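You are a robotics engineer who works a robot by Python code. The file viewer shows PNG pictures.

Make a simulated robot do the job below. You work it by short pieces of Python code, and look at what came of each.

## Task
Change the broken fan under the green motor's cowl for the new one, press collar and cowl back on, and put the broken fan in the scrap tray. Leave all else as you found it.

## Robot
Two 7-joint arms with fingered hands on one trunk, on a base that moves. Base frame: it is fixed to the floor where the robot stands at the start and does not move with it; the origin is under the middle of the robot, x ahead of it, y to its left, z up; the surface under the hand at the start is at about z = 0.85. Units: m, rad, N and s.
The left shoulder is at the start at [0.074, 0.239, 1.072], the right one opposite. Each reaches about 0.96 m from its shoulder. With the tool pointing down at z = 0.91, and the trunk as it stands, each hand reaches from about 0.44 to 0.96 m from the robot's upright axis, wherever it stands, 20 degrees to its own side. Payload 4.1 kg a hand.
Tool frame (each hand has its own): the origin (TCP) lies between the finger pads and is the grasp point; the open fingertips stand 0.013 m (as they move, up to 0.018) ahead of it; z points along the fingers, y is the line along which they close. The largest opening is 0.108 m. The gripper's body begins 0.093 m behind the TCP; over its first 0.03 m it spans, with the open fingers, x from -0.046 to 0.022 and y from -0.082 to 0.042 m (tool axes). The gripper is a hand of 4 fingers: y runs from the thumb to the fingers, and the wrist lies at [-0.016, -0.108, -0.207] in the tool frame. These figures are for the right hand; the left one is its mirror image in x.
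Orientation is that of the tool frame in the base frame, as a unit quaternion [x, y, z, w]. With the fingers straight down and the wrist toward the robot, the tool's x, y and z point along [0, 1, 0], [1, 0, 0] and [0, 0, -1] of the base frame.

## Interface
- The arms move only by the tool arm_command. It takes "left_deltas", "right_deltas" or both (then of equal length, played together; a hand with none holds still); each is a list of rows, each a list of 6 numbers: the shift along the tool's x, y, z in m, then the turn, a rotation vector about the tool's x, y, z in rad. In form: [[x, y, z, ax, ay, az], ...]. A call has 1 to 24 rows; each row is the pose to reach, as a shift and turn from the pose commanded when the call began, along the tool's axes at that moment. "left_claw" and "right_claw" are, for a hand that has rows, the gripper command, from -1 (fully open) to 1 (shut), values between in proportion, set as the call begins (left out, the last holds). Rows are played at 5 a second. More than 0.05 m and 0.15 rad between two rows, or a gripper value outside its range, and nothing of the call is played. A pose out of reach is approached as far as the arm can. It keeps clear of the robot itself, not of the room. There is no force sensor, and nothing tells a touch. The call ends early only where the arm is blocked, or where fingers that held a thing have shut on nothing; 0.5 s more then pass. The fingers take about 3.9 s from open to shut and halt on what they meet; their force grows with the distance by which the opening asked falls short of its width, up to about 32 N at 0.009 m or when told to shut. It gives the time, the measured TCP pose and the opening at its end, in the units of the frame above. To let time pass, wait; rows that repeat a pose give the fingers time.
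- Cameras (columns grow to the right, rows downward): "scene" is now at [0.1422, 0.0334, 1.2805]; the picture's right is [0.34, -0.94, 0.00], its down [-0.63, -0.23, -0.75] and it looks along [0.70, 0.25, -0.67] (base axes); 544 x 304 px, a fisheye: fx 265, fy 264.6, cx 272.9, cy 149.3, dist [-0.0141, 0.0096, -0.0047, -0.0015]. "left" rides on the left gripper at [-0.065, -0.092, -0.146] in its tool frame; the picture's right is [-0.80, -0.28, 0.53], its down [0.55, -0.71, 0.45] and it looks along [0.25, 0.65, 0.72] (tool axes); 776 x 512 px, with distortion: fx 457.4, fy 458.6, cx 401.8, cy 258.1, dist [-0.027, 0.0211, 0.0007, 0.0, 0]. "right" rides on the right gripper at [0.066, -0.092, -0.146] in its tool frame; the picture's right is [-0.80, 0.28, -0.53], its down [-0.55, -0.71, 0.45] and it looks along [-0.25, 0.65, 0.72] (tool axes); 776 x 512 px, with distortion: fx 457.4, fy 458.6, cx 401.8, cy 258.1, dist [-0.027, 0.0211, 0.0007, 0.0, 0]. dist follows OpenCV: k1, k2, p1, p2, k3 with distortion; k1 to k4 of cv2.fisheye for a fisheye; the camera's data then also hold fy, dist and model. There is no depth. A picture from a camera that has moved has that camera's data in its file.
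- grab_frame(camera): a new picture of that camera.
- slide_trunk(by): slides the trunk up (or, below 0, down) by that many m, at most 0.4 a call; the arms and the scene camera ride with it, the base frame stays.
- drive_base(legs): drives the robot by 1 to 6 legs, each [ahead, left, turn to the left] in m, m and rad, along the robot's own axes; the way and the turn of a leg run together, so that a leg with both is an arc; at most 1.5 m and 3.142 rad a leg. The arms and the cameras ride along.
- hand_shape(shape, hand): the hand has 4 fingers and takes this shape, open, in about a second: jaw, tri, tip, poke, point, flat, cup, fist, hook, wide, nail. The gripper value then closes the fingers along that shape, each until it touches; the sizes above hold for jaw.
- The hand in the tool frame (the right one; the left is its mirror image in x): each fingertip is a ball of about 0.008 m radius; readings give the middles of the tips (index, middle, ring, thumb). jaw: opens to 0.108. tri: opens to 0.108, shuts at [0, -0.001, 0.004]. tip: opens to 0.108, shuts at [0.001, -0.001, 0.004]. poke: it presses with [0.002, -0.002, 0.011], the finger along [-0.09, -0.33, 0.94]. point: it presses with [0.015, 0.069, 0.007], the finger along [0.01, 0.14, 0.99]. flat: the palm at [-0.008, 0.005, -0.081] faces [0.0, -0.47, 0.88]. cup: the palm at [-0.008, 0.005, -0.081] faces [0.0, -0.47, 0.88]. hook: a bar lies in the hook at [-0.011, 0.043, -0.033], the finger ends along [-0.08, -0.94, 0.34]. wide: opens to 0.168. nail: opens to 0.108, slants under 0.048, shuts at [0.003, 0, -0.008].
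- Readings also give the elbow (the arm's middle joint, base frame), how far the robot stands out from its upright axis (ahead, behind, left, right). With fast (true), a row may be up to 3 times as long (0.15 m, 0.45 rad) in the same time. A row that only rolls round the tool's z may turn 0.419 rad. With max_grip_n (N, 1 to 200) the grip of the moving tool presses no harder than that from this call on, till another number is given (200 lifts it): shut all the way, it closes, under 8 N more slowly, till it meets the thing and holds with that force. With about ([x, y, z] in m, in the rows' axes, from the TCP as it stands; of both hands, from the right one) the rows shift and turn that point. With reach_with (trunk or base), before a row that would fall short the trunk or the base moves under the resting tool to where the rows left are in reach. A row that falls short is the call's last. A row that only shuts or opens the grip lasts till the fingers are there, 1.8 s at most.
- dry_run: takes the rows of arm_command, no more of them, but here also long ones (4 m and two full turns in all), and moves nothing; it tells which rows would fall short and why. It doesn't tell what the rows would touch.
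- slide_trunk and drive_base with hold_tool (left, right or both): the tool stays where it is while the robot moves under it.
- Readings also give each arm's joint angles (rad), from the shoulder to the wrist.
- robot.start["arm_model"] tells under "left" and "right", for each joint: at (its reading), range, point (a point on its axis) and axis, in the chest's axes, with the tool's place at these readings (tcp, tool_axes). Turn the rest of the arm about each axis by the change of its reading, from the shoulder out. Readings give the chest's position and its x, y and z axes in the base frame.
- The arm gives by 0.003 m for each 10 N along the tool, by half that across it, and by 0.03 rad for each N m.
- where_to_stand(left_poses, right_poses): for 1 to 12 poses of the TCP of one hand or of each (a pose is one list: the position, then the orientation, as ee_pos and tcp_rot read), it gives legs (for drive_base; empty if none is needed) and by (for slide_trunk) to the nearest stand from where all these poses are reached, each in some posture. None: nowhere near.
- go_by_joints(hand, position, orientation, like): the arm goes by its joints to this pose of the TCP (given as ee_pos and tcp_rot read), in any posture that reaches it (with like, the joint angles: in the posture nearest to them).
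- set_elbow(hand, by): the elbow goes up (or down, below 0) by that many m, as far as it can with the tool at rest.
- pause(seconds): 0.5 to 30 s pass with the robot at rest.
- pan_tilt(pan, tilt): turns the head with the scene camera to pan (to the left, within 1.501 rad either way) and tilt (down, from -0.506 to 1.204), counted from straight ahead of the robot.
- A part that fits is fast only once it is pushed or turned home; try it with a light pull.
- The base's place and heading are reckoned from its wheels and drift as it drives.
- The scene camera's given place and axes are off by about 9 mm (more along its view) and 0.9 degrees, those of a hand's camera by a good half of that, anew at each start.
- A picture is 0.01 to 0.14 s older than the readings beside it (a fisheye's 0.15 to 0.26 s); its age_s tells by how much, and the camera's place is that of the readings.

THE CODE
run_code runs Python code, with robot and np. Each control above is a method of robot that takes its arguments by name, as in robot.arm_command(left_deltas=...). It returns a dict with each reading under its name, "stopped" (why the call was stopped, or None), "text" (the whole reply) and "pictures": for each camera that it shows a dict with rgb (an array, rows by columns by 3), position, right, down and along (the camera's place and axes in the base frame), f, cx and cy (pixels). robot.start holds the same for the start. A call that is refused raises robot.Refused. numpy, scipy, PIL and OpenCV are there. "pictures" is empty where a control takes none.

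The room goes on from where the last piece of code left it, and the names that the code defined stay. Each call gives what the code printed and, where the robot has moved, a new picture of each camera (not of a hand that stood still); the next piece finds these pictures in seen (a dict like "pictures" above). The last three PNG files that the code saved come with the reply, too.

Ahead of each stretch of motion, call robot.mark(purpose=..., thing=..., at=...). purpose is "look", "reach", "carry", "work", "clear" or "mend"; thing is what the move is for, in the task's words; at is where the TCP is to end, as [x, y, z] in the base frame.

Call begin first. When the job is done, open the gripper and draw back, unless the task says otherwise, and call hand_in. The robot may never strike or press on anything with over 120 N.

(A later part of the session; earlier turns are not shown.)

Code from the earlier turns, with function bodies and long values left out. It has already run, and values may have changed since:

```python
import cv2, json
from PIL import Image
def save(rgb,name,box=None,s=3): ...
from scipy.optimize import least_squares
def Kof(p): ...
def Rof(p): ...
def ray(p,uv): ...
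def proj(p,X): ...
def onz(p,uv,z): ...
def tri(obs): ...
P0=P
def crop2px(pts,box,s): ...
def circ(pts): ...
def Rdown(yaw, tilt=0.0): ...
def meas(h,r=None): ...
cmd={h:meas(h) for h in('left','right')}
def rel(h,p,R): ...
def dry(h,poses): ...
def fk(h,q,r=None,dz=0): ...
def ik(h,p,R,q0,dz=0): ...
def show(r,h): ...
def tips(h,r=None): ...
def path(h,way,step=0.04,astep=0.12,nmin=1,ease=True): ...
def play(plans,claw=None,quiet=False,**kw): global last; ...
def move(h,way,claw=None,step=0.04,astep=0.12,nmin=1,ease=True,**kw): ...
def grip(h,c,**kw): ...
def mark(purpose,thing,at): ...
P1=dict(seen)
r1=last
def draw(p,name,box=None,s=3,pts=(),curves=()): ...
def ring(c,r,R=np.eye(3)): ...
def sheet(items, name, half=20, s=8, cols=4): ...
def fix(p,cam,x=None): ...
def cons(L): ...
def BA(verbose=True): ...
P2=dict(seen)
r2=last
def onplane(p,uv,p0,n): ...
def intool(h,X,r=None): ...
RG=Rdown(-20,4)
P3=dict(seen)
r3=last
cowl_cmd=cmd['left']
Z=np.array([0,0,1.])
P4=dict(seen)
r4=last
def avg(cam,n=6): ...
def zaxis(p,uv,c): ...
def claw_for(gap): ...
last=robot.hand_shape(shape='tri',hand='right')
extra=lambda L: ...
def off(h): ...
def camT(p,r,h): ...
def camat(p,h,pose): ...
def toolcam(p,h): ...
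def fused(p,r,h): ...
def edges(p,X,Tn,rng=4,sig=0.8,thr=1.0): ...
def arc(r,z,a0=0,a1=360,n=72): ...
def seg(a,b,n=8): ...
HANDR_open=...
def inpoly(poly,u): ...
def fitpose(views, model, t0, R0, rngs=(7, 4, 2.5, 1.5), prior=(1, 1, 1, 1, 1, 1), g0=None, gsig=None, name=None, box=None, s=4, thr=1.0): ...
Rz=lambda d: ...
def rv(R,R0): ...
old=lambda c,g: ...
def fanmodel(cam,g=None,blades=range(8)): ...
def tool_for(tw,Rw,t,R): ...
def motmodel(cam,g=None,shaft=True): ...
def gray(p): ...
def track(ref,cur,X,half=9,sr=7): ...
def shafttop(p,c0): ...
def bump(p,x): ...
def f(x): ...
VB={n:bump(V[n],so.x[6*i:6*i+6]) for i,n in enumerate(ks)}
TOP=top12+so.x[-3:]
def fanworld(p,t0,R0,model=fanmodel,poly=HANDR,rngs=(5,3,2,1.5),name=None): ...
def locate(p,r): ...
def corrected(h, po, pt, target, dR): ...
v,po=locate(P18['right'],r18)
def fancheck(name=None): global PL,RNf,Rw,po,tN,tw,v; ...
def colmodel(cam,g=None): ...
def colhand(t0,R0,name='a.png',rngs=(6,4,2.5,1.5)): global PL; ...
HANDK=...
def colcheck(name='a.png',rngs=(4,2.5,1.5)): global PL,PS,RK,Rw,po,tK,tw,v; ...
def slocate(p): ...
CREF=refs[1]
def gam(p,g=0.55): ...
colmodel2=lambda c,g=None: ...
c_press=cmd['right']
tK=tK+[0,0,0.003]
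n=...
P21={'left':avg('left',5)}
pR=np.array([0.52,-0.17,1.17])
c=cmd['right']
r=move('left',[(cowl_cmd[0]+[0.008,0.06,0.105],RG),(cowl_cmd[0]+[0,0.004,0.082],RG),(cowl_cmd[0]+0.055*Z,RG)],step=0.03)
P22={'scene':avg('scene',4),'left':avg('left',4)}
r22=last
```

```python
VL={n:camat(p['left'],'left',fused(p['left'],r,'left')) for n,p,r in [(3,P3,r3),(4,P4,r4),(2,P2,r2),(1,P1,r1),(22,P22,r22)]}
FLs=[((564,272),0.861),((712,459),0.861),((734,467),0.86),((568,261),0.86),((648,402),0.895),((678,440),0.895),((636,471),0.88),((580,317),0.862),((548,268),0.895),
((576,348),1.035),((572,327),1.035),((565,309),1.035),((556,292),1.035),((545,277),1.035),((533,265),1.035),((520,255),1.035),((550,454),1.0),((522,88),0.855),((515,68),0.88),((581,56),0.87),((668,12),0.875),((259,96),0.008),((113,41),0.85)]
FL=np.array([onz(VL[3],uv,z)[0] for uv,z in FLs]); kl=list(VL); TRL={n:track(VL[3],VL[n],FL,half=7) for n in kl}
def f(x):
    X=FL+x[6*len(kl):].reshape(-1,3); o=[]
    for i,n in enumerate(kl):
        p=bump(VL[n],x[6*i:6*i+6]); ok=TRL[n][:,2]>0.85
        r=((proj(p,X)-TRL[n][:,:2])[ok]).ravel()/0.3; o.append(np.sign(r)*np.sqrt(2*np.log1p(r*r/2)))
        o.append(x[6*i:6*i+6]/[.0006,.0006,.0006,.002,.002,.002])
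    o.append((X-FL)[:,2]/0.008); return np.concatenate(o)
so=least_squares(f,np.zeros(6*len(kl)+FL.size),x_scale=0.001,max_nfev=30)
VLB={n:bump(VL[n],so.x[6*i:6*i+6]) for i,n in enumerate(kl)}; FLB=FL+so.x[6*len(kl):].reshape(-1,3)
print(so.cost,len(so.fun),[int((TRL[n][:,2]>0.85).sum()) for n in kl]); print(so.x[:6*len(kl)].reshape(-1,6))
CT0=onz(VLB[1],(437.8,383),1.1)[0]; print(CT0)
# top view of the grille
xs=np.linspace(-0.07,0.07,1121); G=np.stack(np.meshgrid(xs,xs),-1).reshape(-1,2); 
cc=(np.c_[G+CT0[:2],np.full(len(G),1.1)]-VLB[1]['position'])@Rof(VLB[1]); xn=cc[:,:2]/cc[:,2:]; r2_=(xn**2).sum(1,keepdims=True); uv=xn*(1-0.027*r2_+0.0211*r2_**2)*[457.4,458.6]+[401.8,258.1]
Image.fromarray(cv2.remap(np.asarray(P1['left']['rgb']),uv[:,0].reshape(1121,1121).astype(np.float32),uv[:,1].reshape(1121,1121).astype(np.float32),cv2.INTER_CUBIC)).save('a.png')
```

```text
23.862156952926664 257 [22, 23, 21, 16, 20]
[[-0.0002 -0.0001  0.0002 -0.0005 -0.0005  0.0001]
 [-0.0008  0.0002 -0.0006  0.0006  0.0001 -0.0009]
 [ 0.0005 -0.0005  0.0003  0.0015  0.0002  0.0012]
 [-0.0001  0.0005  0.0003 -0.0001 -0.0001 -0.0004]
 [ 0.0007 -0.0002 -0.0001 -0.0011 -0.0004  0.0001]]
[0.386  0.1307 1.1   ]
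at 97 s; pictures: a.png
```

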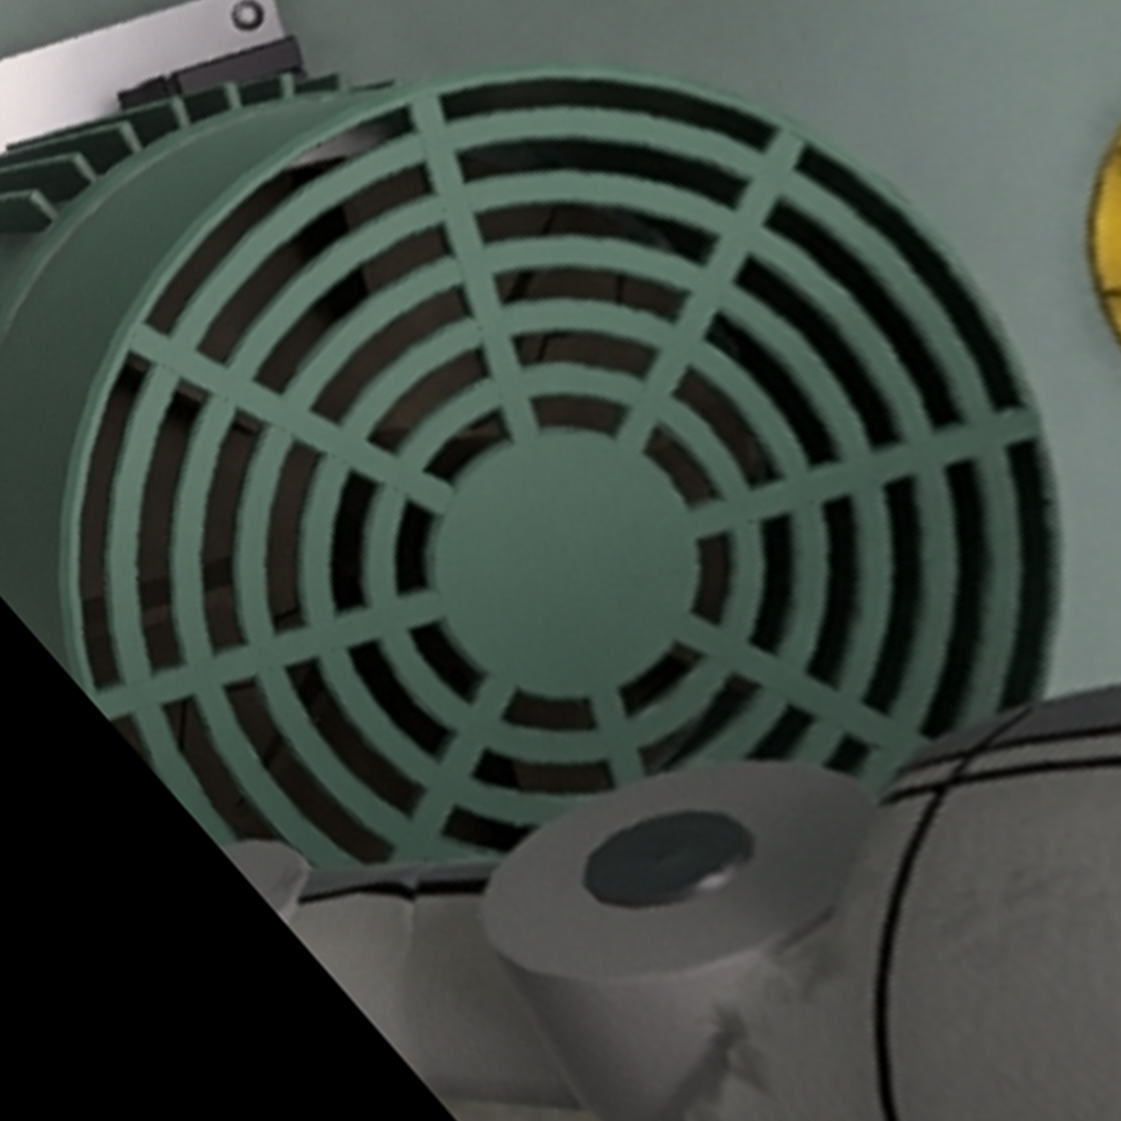

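```python
HANDL=np.array([(0,100),(260,115),(340,130),(378,180),(350,212),(318,222),(300,255),(340,295),(366,350),(395,400),(402,430),(428,455),(472,478),(472,512),(0,512)],np.int32)
COWP=np.array([0.0165,0.021,0.008,0.0015,0.0622,0.00175])
def cowlmodel(cam,g=None):
    r0,r1,dr,th,ro,w=COWP if g is None else g; o=[]; rb=COWP
    for k in range(6):
        for r,rn,sg in((r0+k*dr,0.0165+k*0.008,1),(r1+k*dr,0.021+k*0.008,-1)):
            if k==5 and sg<0: continue
            a=np.radians(np.add.outer(45*np.arange(8),[14,22.5,31]).ravel()); e=np.c_[np.cos(a),np.sin(a),0*a]
            face=((cam-e*rn)*e).sum(1)*sg>0; X=e*r; X[face,2]-=th; o.append((X,np.cross(Z,e)))
    X,T=arc(ro,0,n=90); far=(X[:,:2]/ro)@cam[:2]<0.055; o.append((X[far],T[far]))
    for k in range(8):
        e=np.array([np.cos(k*np.pi/4),np.sin(k*np.pi/4),0]); m=np.cross(Z,e)
        for sg in(1,-1):
            X=np.outer(0.0187+0.008*np.arange(6),e)+sg*m*w-Z*th*(sg*m@cam>0); o.append((X,np.tile(e,(6,1))))
    return np.vstack([a for a,b in o]),np.vstack([b for a,b in o])
tc3,Rc3,COWP,q=fitpose([(VLB[3],HANDL)],cowlmodel,CT0.copy(),Rz(-17.05),rngs=(4,2.5,1.5),prior=(1,1,0.0003,0.01,0.01,1),g0=COWP,gsig=0.0005,name='a.png',box=(280,170,580,500),s=3); print(tc3,rv(Rc3,Rz(-17.05)),COWP,q)
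t,R,_,q=fitpose([(VLB[2],HANDL)],cowlmodel,tc3,Rc3,rngs=(4,2.5,1.5)); print(2,(t-tc3)*1000,rv(R,Rc3),q)
def toolpose(vb,h):
    tc=toolcam(vb,h); R=Rof(vb)@Rof(tc).T; return vb['position']-R@tc['position'],R
p3=toolpose(VLB[3],'left'); tW,RWc=(tc3-p3[0])@p3[1],p3[1].T@Rc3; tW0,RW0=tW,RWc
def cowlfit(vb,name=None):
    global pl,tcw,Rcw,tW,RWc
    pl=toolpose(vb,'left'); tcw,Rcw,_,q=fitpose([(vb,HANDL)],cowlmodel,pl[0]+pl[1]@tW,pl[1]@RWc,rngs=(4,2.5,1.5),name=name,box=(280,170,580,500),s=3)
    tW,RWc=(tcw-pl[0])@pl[1],pl[1].T@Rcw
    print('top',(tcw-tc3)*1000,'bottom',((tcw-0.055*Rcw[:,2])-(tc3-0.055*Rc3[:,2]))*1000,'rot',rv(Rcw,Rc3),q,'\n in hand',(tW-tW0)*1000,rv(RWc,RW0),'cmd-act',(cmd['left'][0]-pl[0])*1000)
cowlfit(VLB[4]); tW,RWc=tW0,RW0
cowlfit(VLB[22],'b.png')
```

```text
[0.3862 0.1311 1.1   ] [-0.0087  0.0393  0.2992] [0.017  0.0212 0.008  0.0009 0.0622 0.0018] (np.int64(186), np.float64(0.19458735065668262))
2 [-0.3915 -0.043   0.4635] [0.0809 0.2217 0.0184] (np.int64(177), np.float64(0.22529189080683587))
top [-2.1888  1.1437 23.2363] bottom [-2.6352  2.0381 23.2456] rot [ 0.9301  0.468  -0.3556] (np.int64(186), np.float64(0.18341524898889539)) 
 in hand [-0.2382 -1.3486  0.5719] [0.6291 0.6759 0.2885] cmd-act [ 1.4387  0.7482 30.8957]
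top [-1.7514 -0.165  54.8498] bottom [-2.5797 -0.3274 54.8569] rot [-0.1724  0.8623 -0.3891] (np.int64(182), np.float64(0.2525536161066495)) 
 in hand [-0.1195 -0.3583  0.1415] [ 0.6184 -0.3187  0.4878] cmd-act [ 2.0075  1.8814 -0.3826]
at 97 s; pictures: a.png, b.png
```

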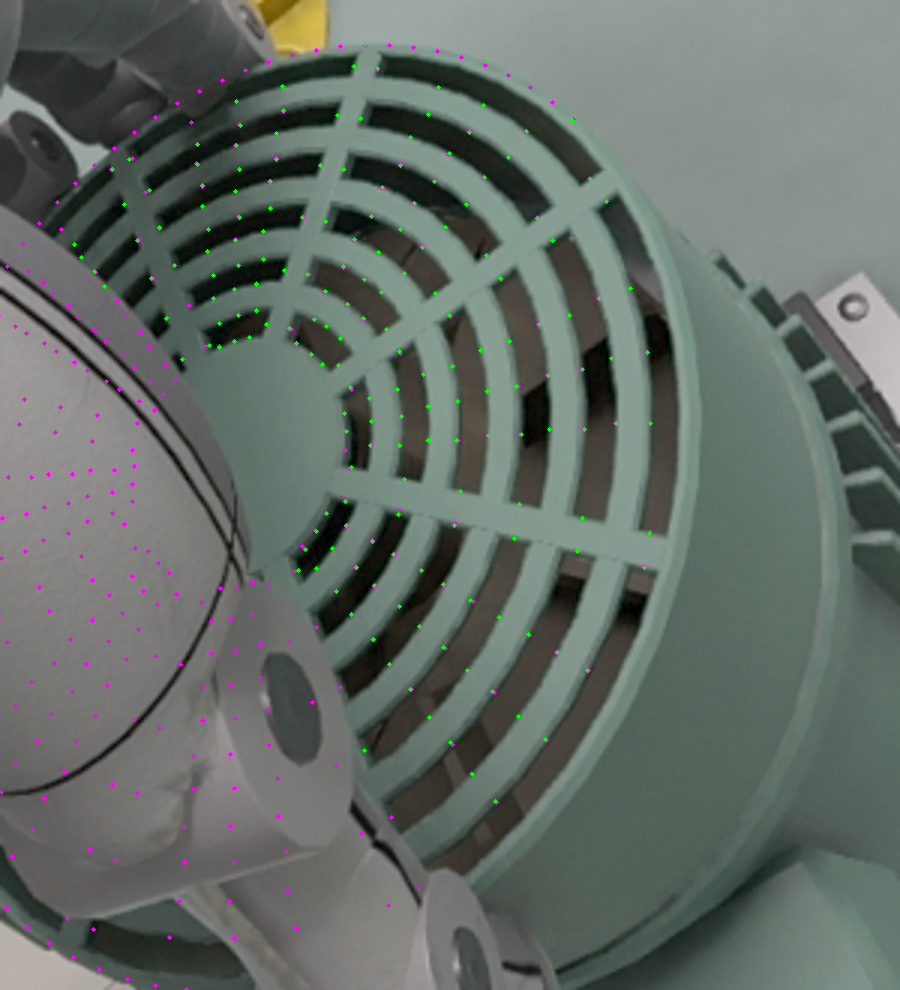

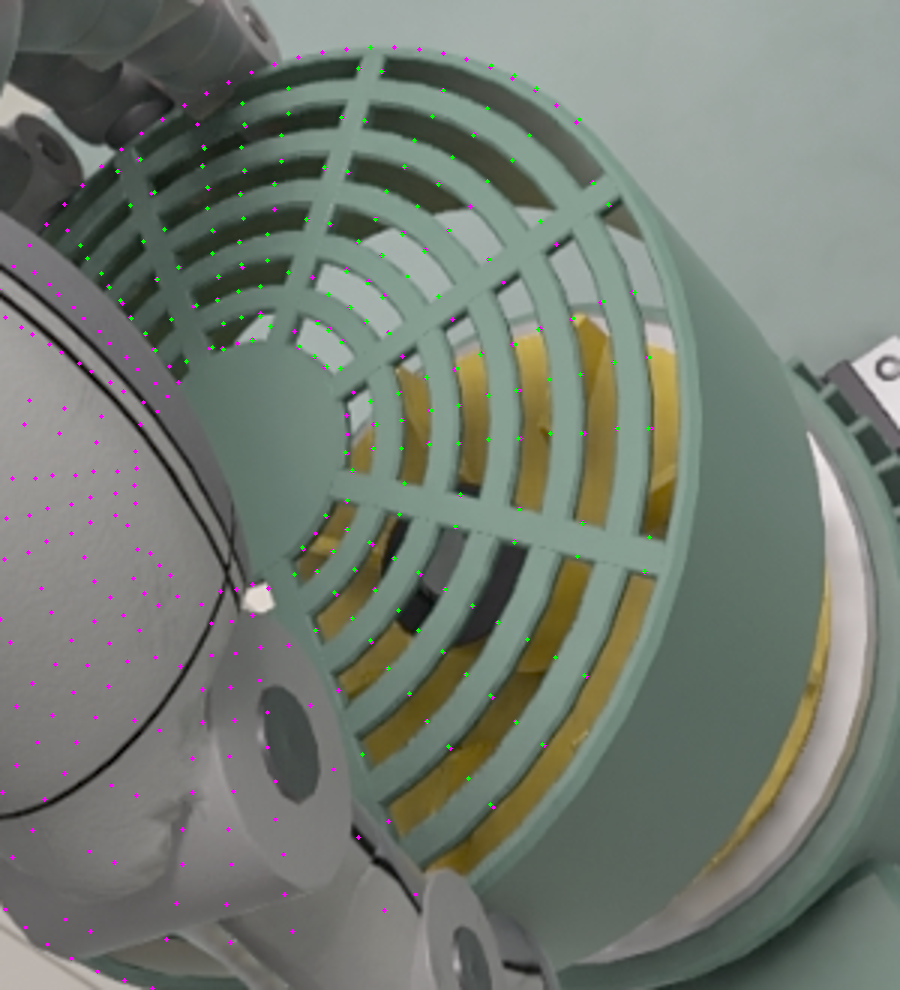

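```python
def cowlcheck(name=None):
    global PLl,vl
    PLl=avg('left',3); v=camat(PLl,'left',fused(PLl,last,'left')); tr=track(VLB[3],v,FLB,half=7); ok=tr[:,2]>0.85
    def f(x):
        r=((proj(bump(v,x),FLB)-tr[:,:2])[ok]).ravel()/0.3
        return np.r_[np.sign(r)*np.sqrt(2*np.log1p(r*r/2)),x/[.0006,.0006,.0006,.002,.002,.002]]
    s=least_squares(f,np.zeros(6),x_scale=0.001); vl=bump(v,s.x); print('locate',ok.sum(),round(s.cost,1),s.x); cowlfit(vl,name)
B3=tc3-0.055*Rc3[:,2]
g=corrected('left',pl,tcw-0.055*Rcw[:,2],B3+[-0.0003,0,0.013],Rc3@Rcw.T)
mark('carry','cowl',g[0]-0.013*Z)
r=move('left',[(g[0]+0.02*Z,g[1]),g],step=0.012); cowlcheck()
```

```text
left t 98.3 stopped None pos [0.377  0.1266 1.0946] err mm [-0.5817 -1.4112 -0.9766] rot err [-0.0003  0.0022 -0.0078] gap 0.1298
locate 23 4.3 [-0.0002 -0.0003  0.0003  0.0006  0.0004  0.0009]
top [ 0.8301  0.1882 11.4409] bottom [ 0.8074  0.1626 11.4409] rot [-0.027   0.0235 -0.3317] (np.int64(189), np.float64(0.2309352430135576)) 
 in hand [-0.0404 -0.1731  0.4306] [ 0.4733 -0.5245  0.4452] cmd-act [1.1228 1.5795 0.8795]
at 98 s; pictures: scene, left
```

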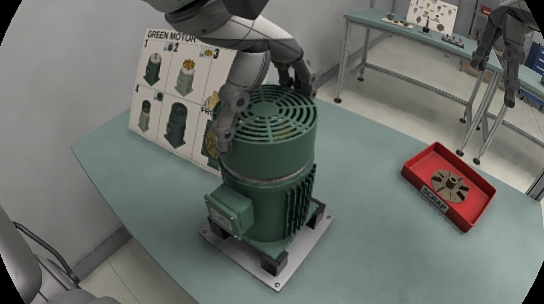

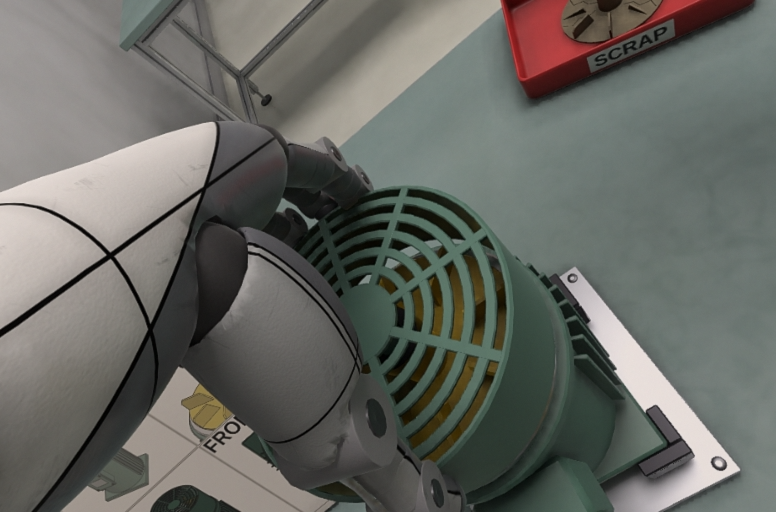

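```python
c=cmd['left']
mark('work','cowl',c[0]-0.0115*Z)
r=move('left',[(c[0]+[-0.0008,-0.0001,-0.002],c[1]),(c[0]+[-0.0008,-0.0001,-0.0115],c[1])],step=0.0025); cowlcheck()
```

```text
left t 100.0 stopped None pos [0.3751 0.127  1.0843] err mm [-1.6817 -0.9112  0.2234] rot err [ 0.0029  0.0045 -0.0079] gap 0.1298
locate 22 7.0 [-0.      0.0002  0.     -0.0009 -0.0008 -0.0001]
top [-0.5218  0.1031  1.3091] bottom [-0.6121  0.1134  1.3092] rot [ 0.0102  0.094  -0.3116] (np.int64(189), np.float64(0.19859709524863164)) 
 in hand [-0.0233 -0.2159  0.283 ] [ 0.5365 -0.53    0.415 ] cmd-act [ 1.6521  1.5834 -0.3389]
at 100 s; pictures: scene, left
```

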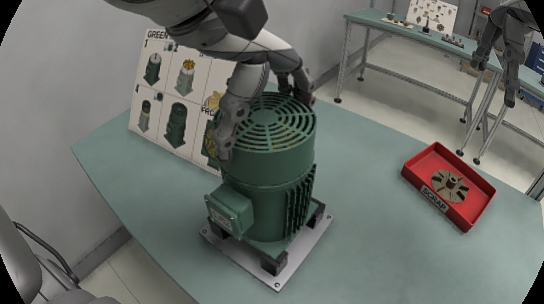

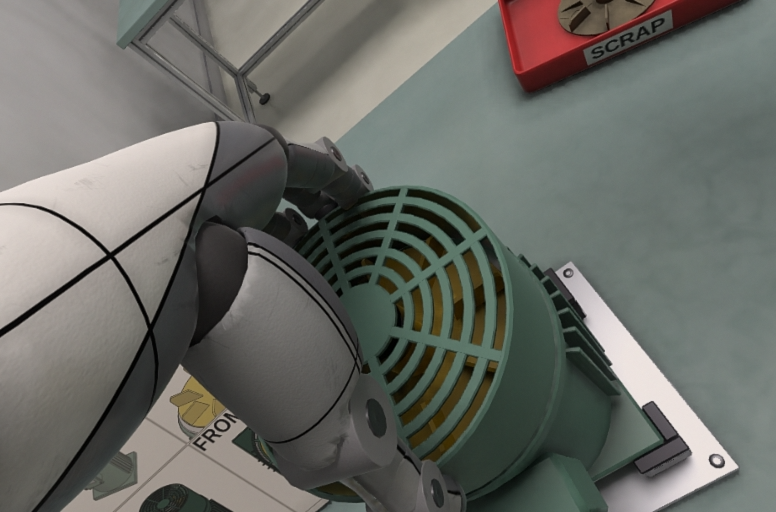

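```python
c_seat=cmd['left']
r=move('left',[(c_seat[0]+[0.0004,0,-0.009],c_seat[1])],step=0.002); cowlcheck(); print(r['left_fingertips'])
```

```text
left t 101.9 stopped None pos [0.3762 0.126  1.0815] err mm [-0.9817 -1.9112  6.4234] rot err [ 0.0012 -0.0067 -0.0007] gap 0.1301
locate 22 6.3 [ 0.0003  0.0003  0.0005 -0.0008  0.0007 -0.0004]
top [-0.1992 -0.0115  0.3402] bottom [-0.402   0.0743  0.3408] rot [ 0.0888  0.2114 -0.2253] (np.int64(187), np.float64(0.22077690891398621)) 
 in hand [ 0.03   -1.2437 -0.954 ] [ 1.1011 -0.516   0.6834] cmd-act [ 0.6855  2.1573 -7.0138]
[[-0.0108, 0.0717, -0.0056], [0.0094, 0.0751, -0.0062], [0.0276, 0.0722, -0.0057], [0.007, -0.0589, -0.0004]]
at 102 s; pictures: scene
```

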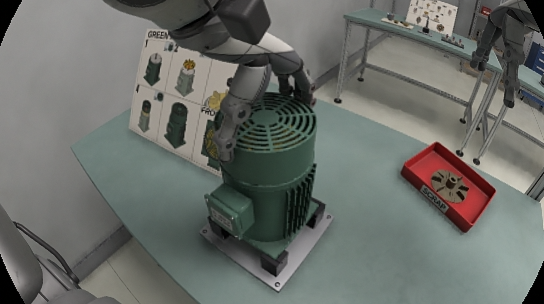

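```python
Ppress=PLl
mark('work','cowl',c_seat[0]+0.002*Z)
b0=c_seat[0]+[0.0004,0,0]; Rr=c_seat[1]
r=play({'left':[(b0+dz*Z,Rr) for dz in(-0.006,-0.0035,-0.003,-0.003,-0.002,-0.001,0,0.001)]},{'left':1.0},max_grip_n=4); cowlcheck(); print(r['left_fingertips'])
ims=[np.array(Image.fromarray(gam(p,0.7)['rgb']).crop((460,250,620,512)).resize((480,786),Image.BICUBIC)) for p in(P3['left'],Ppress,PLl)]
Image.fromarray(np.hstack(ims)).save('a.png')
```

```text
left t 104.0 stopped None pos [0.3756 0.1278 1.0846] err mm [-1.5817 -0.1112 -0.4766] rot err [-0.0002  0.0022 -0.0034] gap 0.1306
locate 22 5.1 [ 0.0004 -0.0007  0.0001  0.0001 -0.0016  0.0004]
top [-0.4609 -0.0436  0.6003] bottom [-0.8731 -0.0472  0.6021] rot [-0.0048  0.4293 -0.2355] (np.int64(199), np.float64(0.21951169198020024)) 
 in hand [-0.3294 -1.3711  1.4947] [ 1.0007 -0.6407  0.6007] cmd-act [0.6758 1.9285 0.2456]
[[-0.0088, 0.0755, -0.0041], [0.01, 0.076, -0.0049], [0.0282, 0.0729, -0.0069], [0.0079, -0.0649, -0.0003]]
at 104 s; pictures: scene, a.png
```

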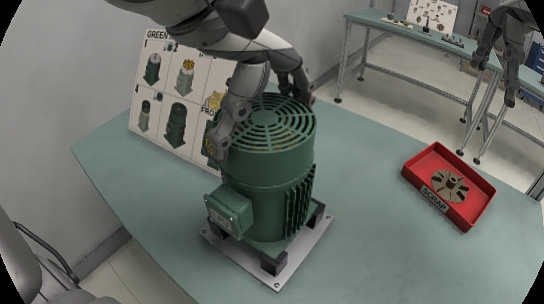

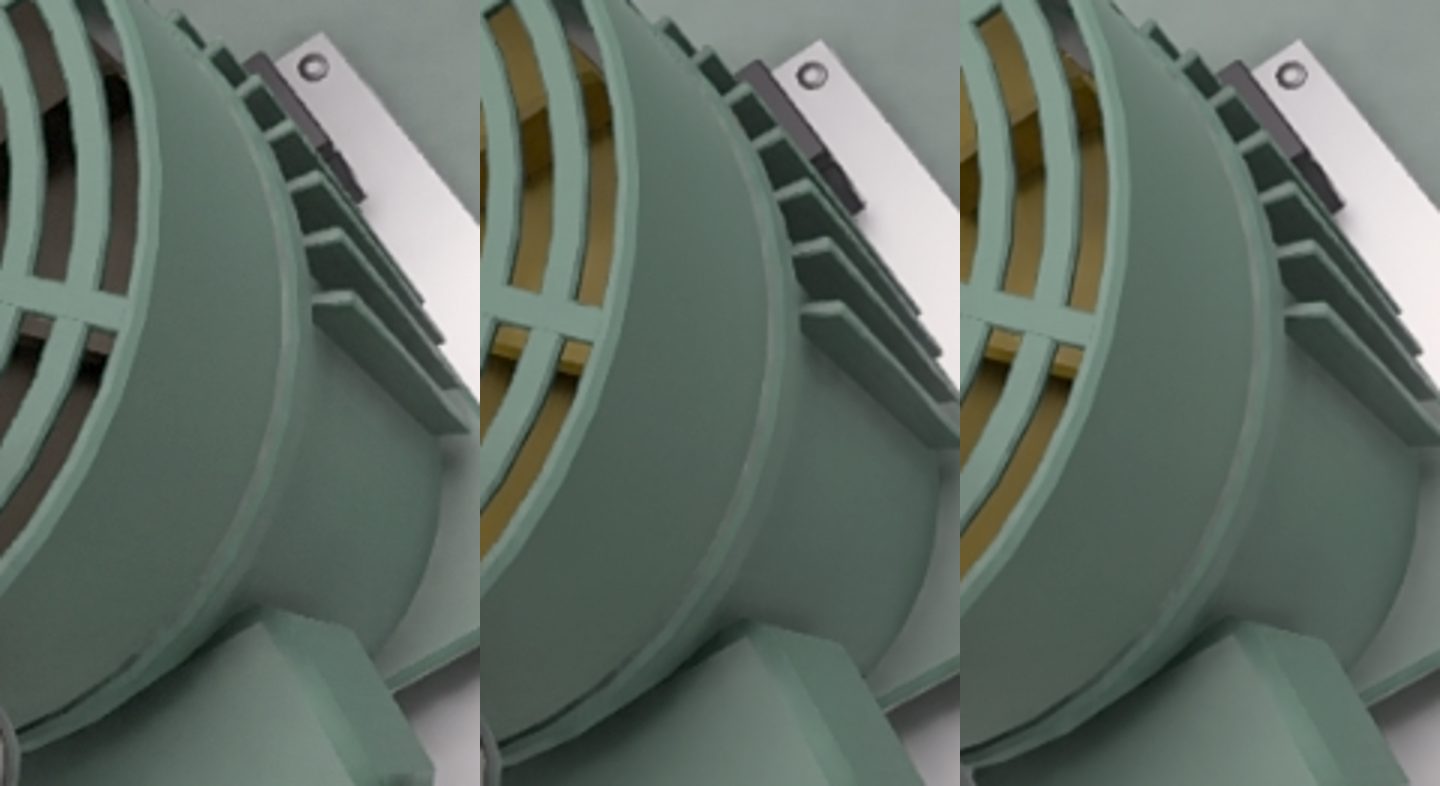

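```python
c=cmd['left']
mark('work','cowl',c[0]+0.0022*Z)
r=play({'left':[c,c,c,c,(c[0]+0.0008*Z,c[1]),(c[0]+0.0015*Z,c[1]),(c[0]+0.0022*Z,c[1])]},{'left':1.0},max_grip_n=14); cowlcheck(); print(r['left_fingertips'])
ims=[np.array(Image.fromarray(gam(p,0.7)['rgb']).crop((460,250,620,512)).resize((480,786),Image.BICUBIC)) for p in(P3['left'],Ppress,PLl)]
Image.fromarray(np.hstack(ims)).save('a.png')
```

```text
left t 106.4 stopped None pos [0.3773 0.1259 1.085 ] err mm [ 0.1183 -2.0112 -2.2766] rot err [-0.0007 -0.0006 -0.0034] gap 0.1299
locate 23 6.5 [-0.0003  0.0002  0.0003 -0.0003 -0.0012  0.001 ]
top [-0.2639 -0.027   0.3365] bottom [-0.5392  0.0054  0.3374] rot [ 0.0329  0.2869 -0.2529] (np.int64(196), np.float64(0.22776500231151486)) 
 in hand [-0.2612 -1.4752  2.4318] [ 1.0126 -0.5254  0.6799] cmd-act [0.3192 2.0662 1.7925]
[[-0.0099, 0.0732, -0.0047], [0.0083, 0.0762, -0.0031], [0.0266, 0.073, -0.0067], [0.0066, -0.0613, -0.0001]]
at 106 s; pictures: scene, a.png
```

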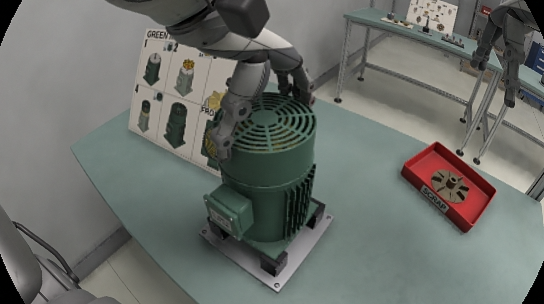

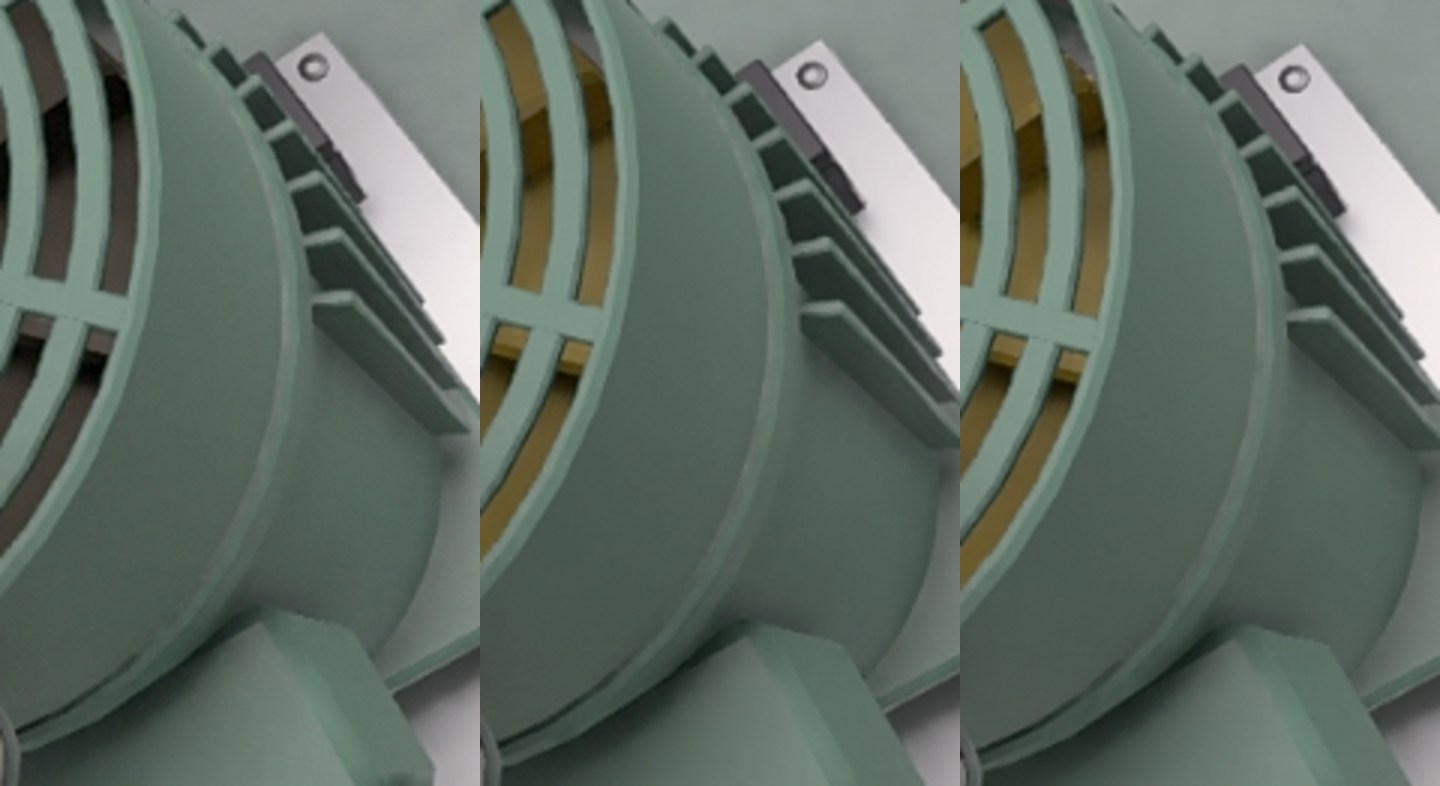

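```python
c=cmd['left']; pE=np.array([0.41,0.33,1.21])
mark('clear','cowl',pE)
r=grip('left',-1.0,max_grip_n=200); print(r['left_fingertips'])
if r['left_finger_gap']>0.145:
    r=move('left',[(c[0]+0.04*Z,c[1]),(c[0]+[0.008,0.05,0.09],RG),(pE,Rdown(-8,2))])
PE={'scene':avg('scene',6),'left':avg('left',3),'right':avg('right',2)}
ims=[np.array(Image.fromarray(np.asarray(p['rgb'])).crop((190,80,345,300)).resize((775,1100),Image.BICUBIC)) for p in(P0['scene'],PE['scene'])]
Image.fromarray(np.hstack(ims)).save('a.png')
```

```text
left t 108.3 stopped None pos [0.3762 0.1271 1.0877] err mm [-0.9817 -0.8112  0.4234] rot err [-0.0006 -0.0006 -0.0006] gap 0.1675
[[-0.0075, 0.0917, -0.0189], [0.0088, 0.0917, -0.0199], [0.0284, 0.092, -0.023], [0.0103, -0.0899, -0.0175]]
left t 110.4 stopped None pos [0.4091 0.3293 1.2105] err mm [-0.9 -0.7  0.5] rot err [-0.0041 -0.002  -0.0047] gap 0.1675
at 110 s; pictures: scene, left, a.png
```

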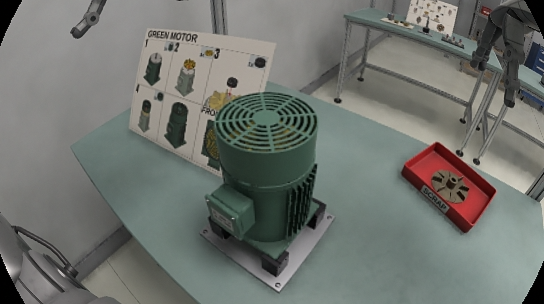

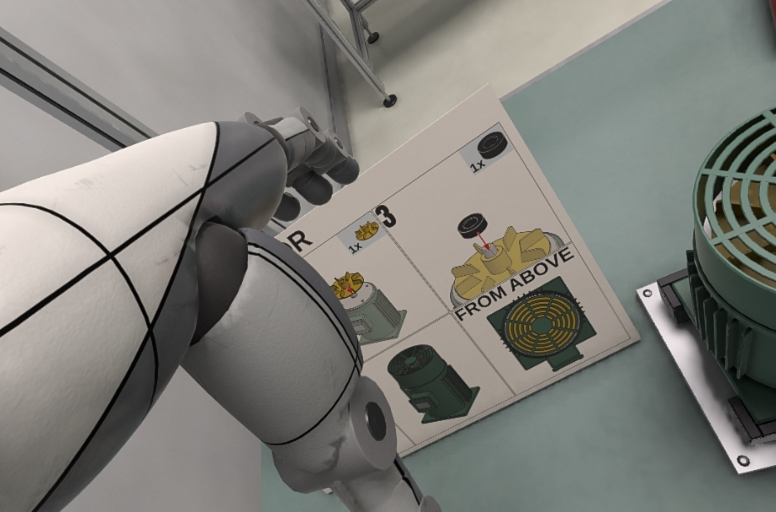

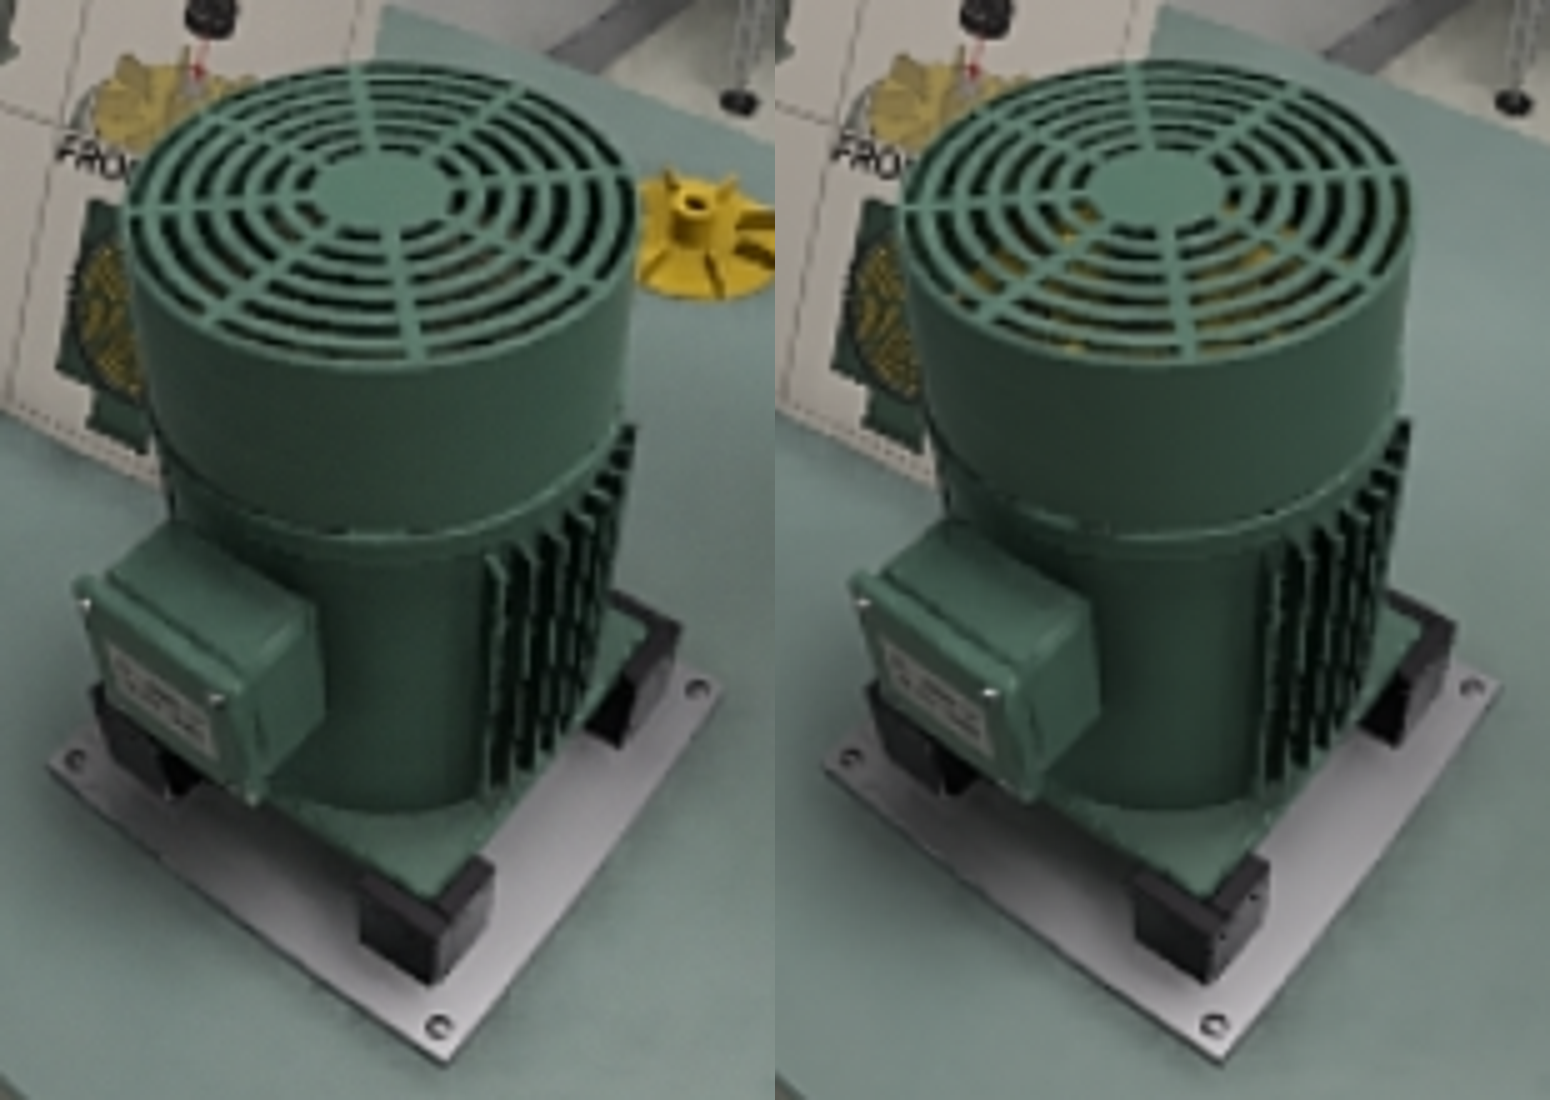

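Request:
hand_in()

```text
Handed in.
```

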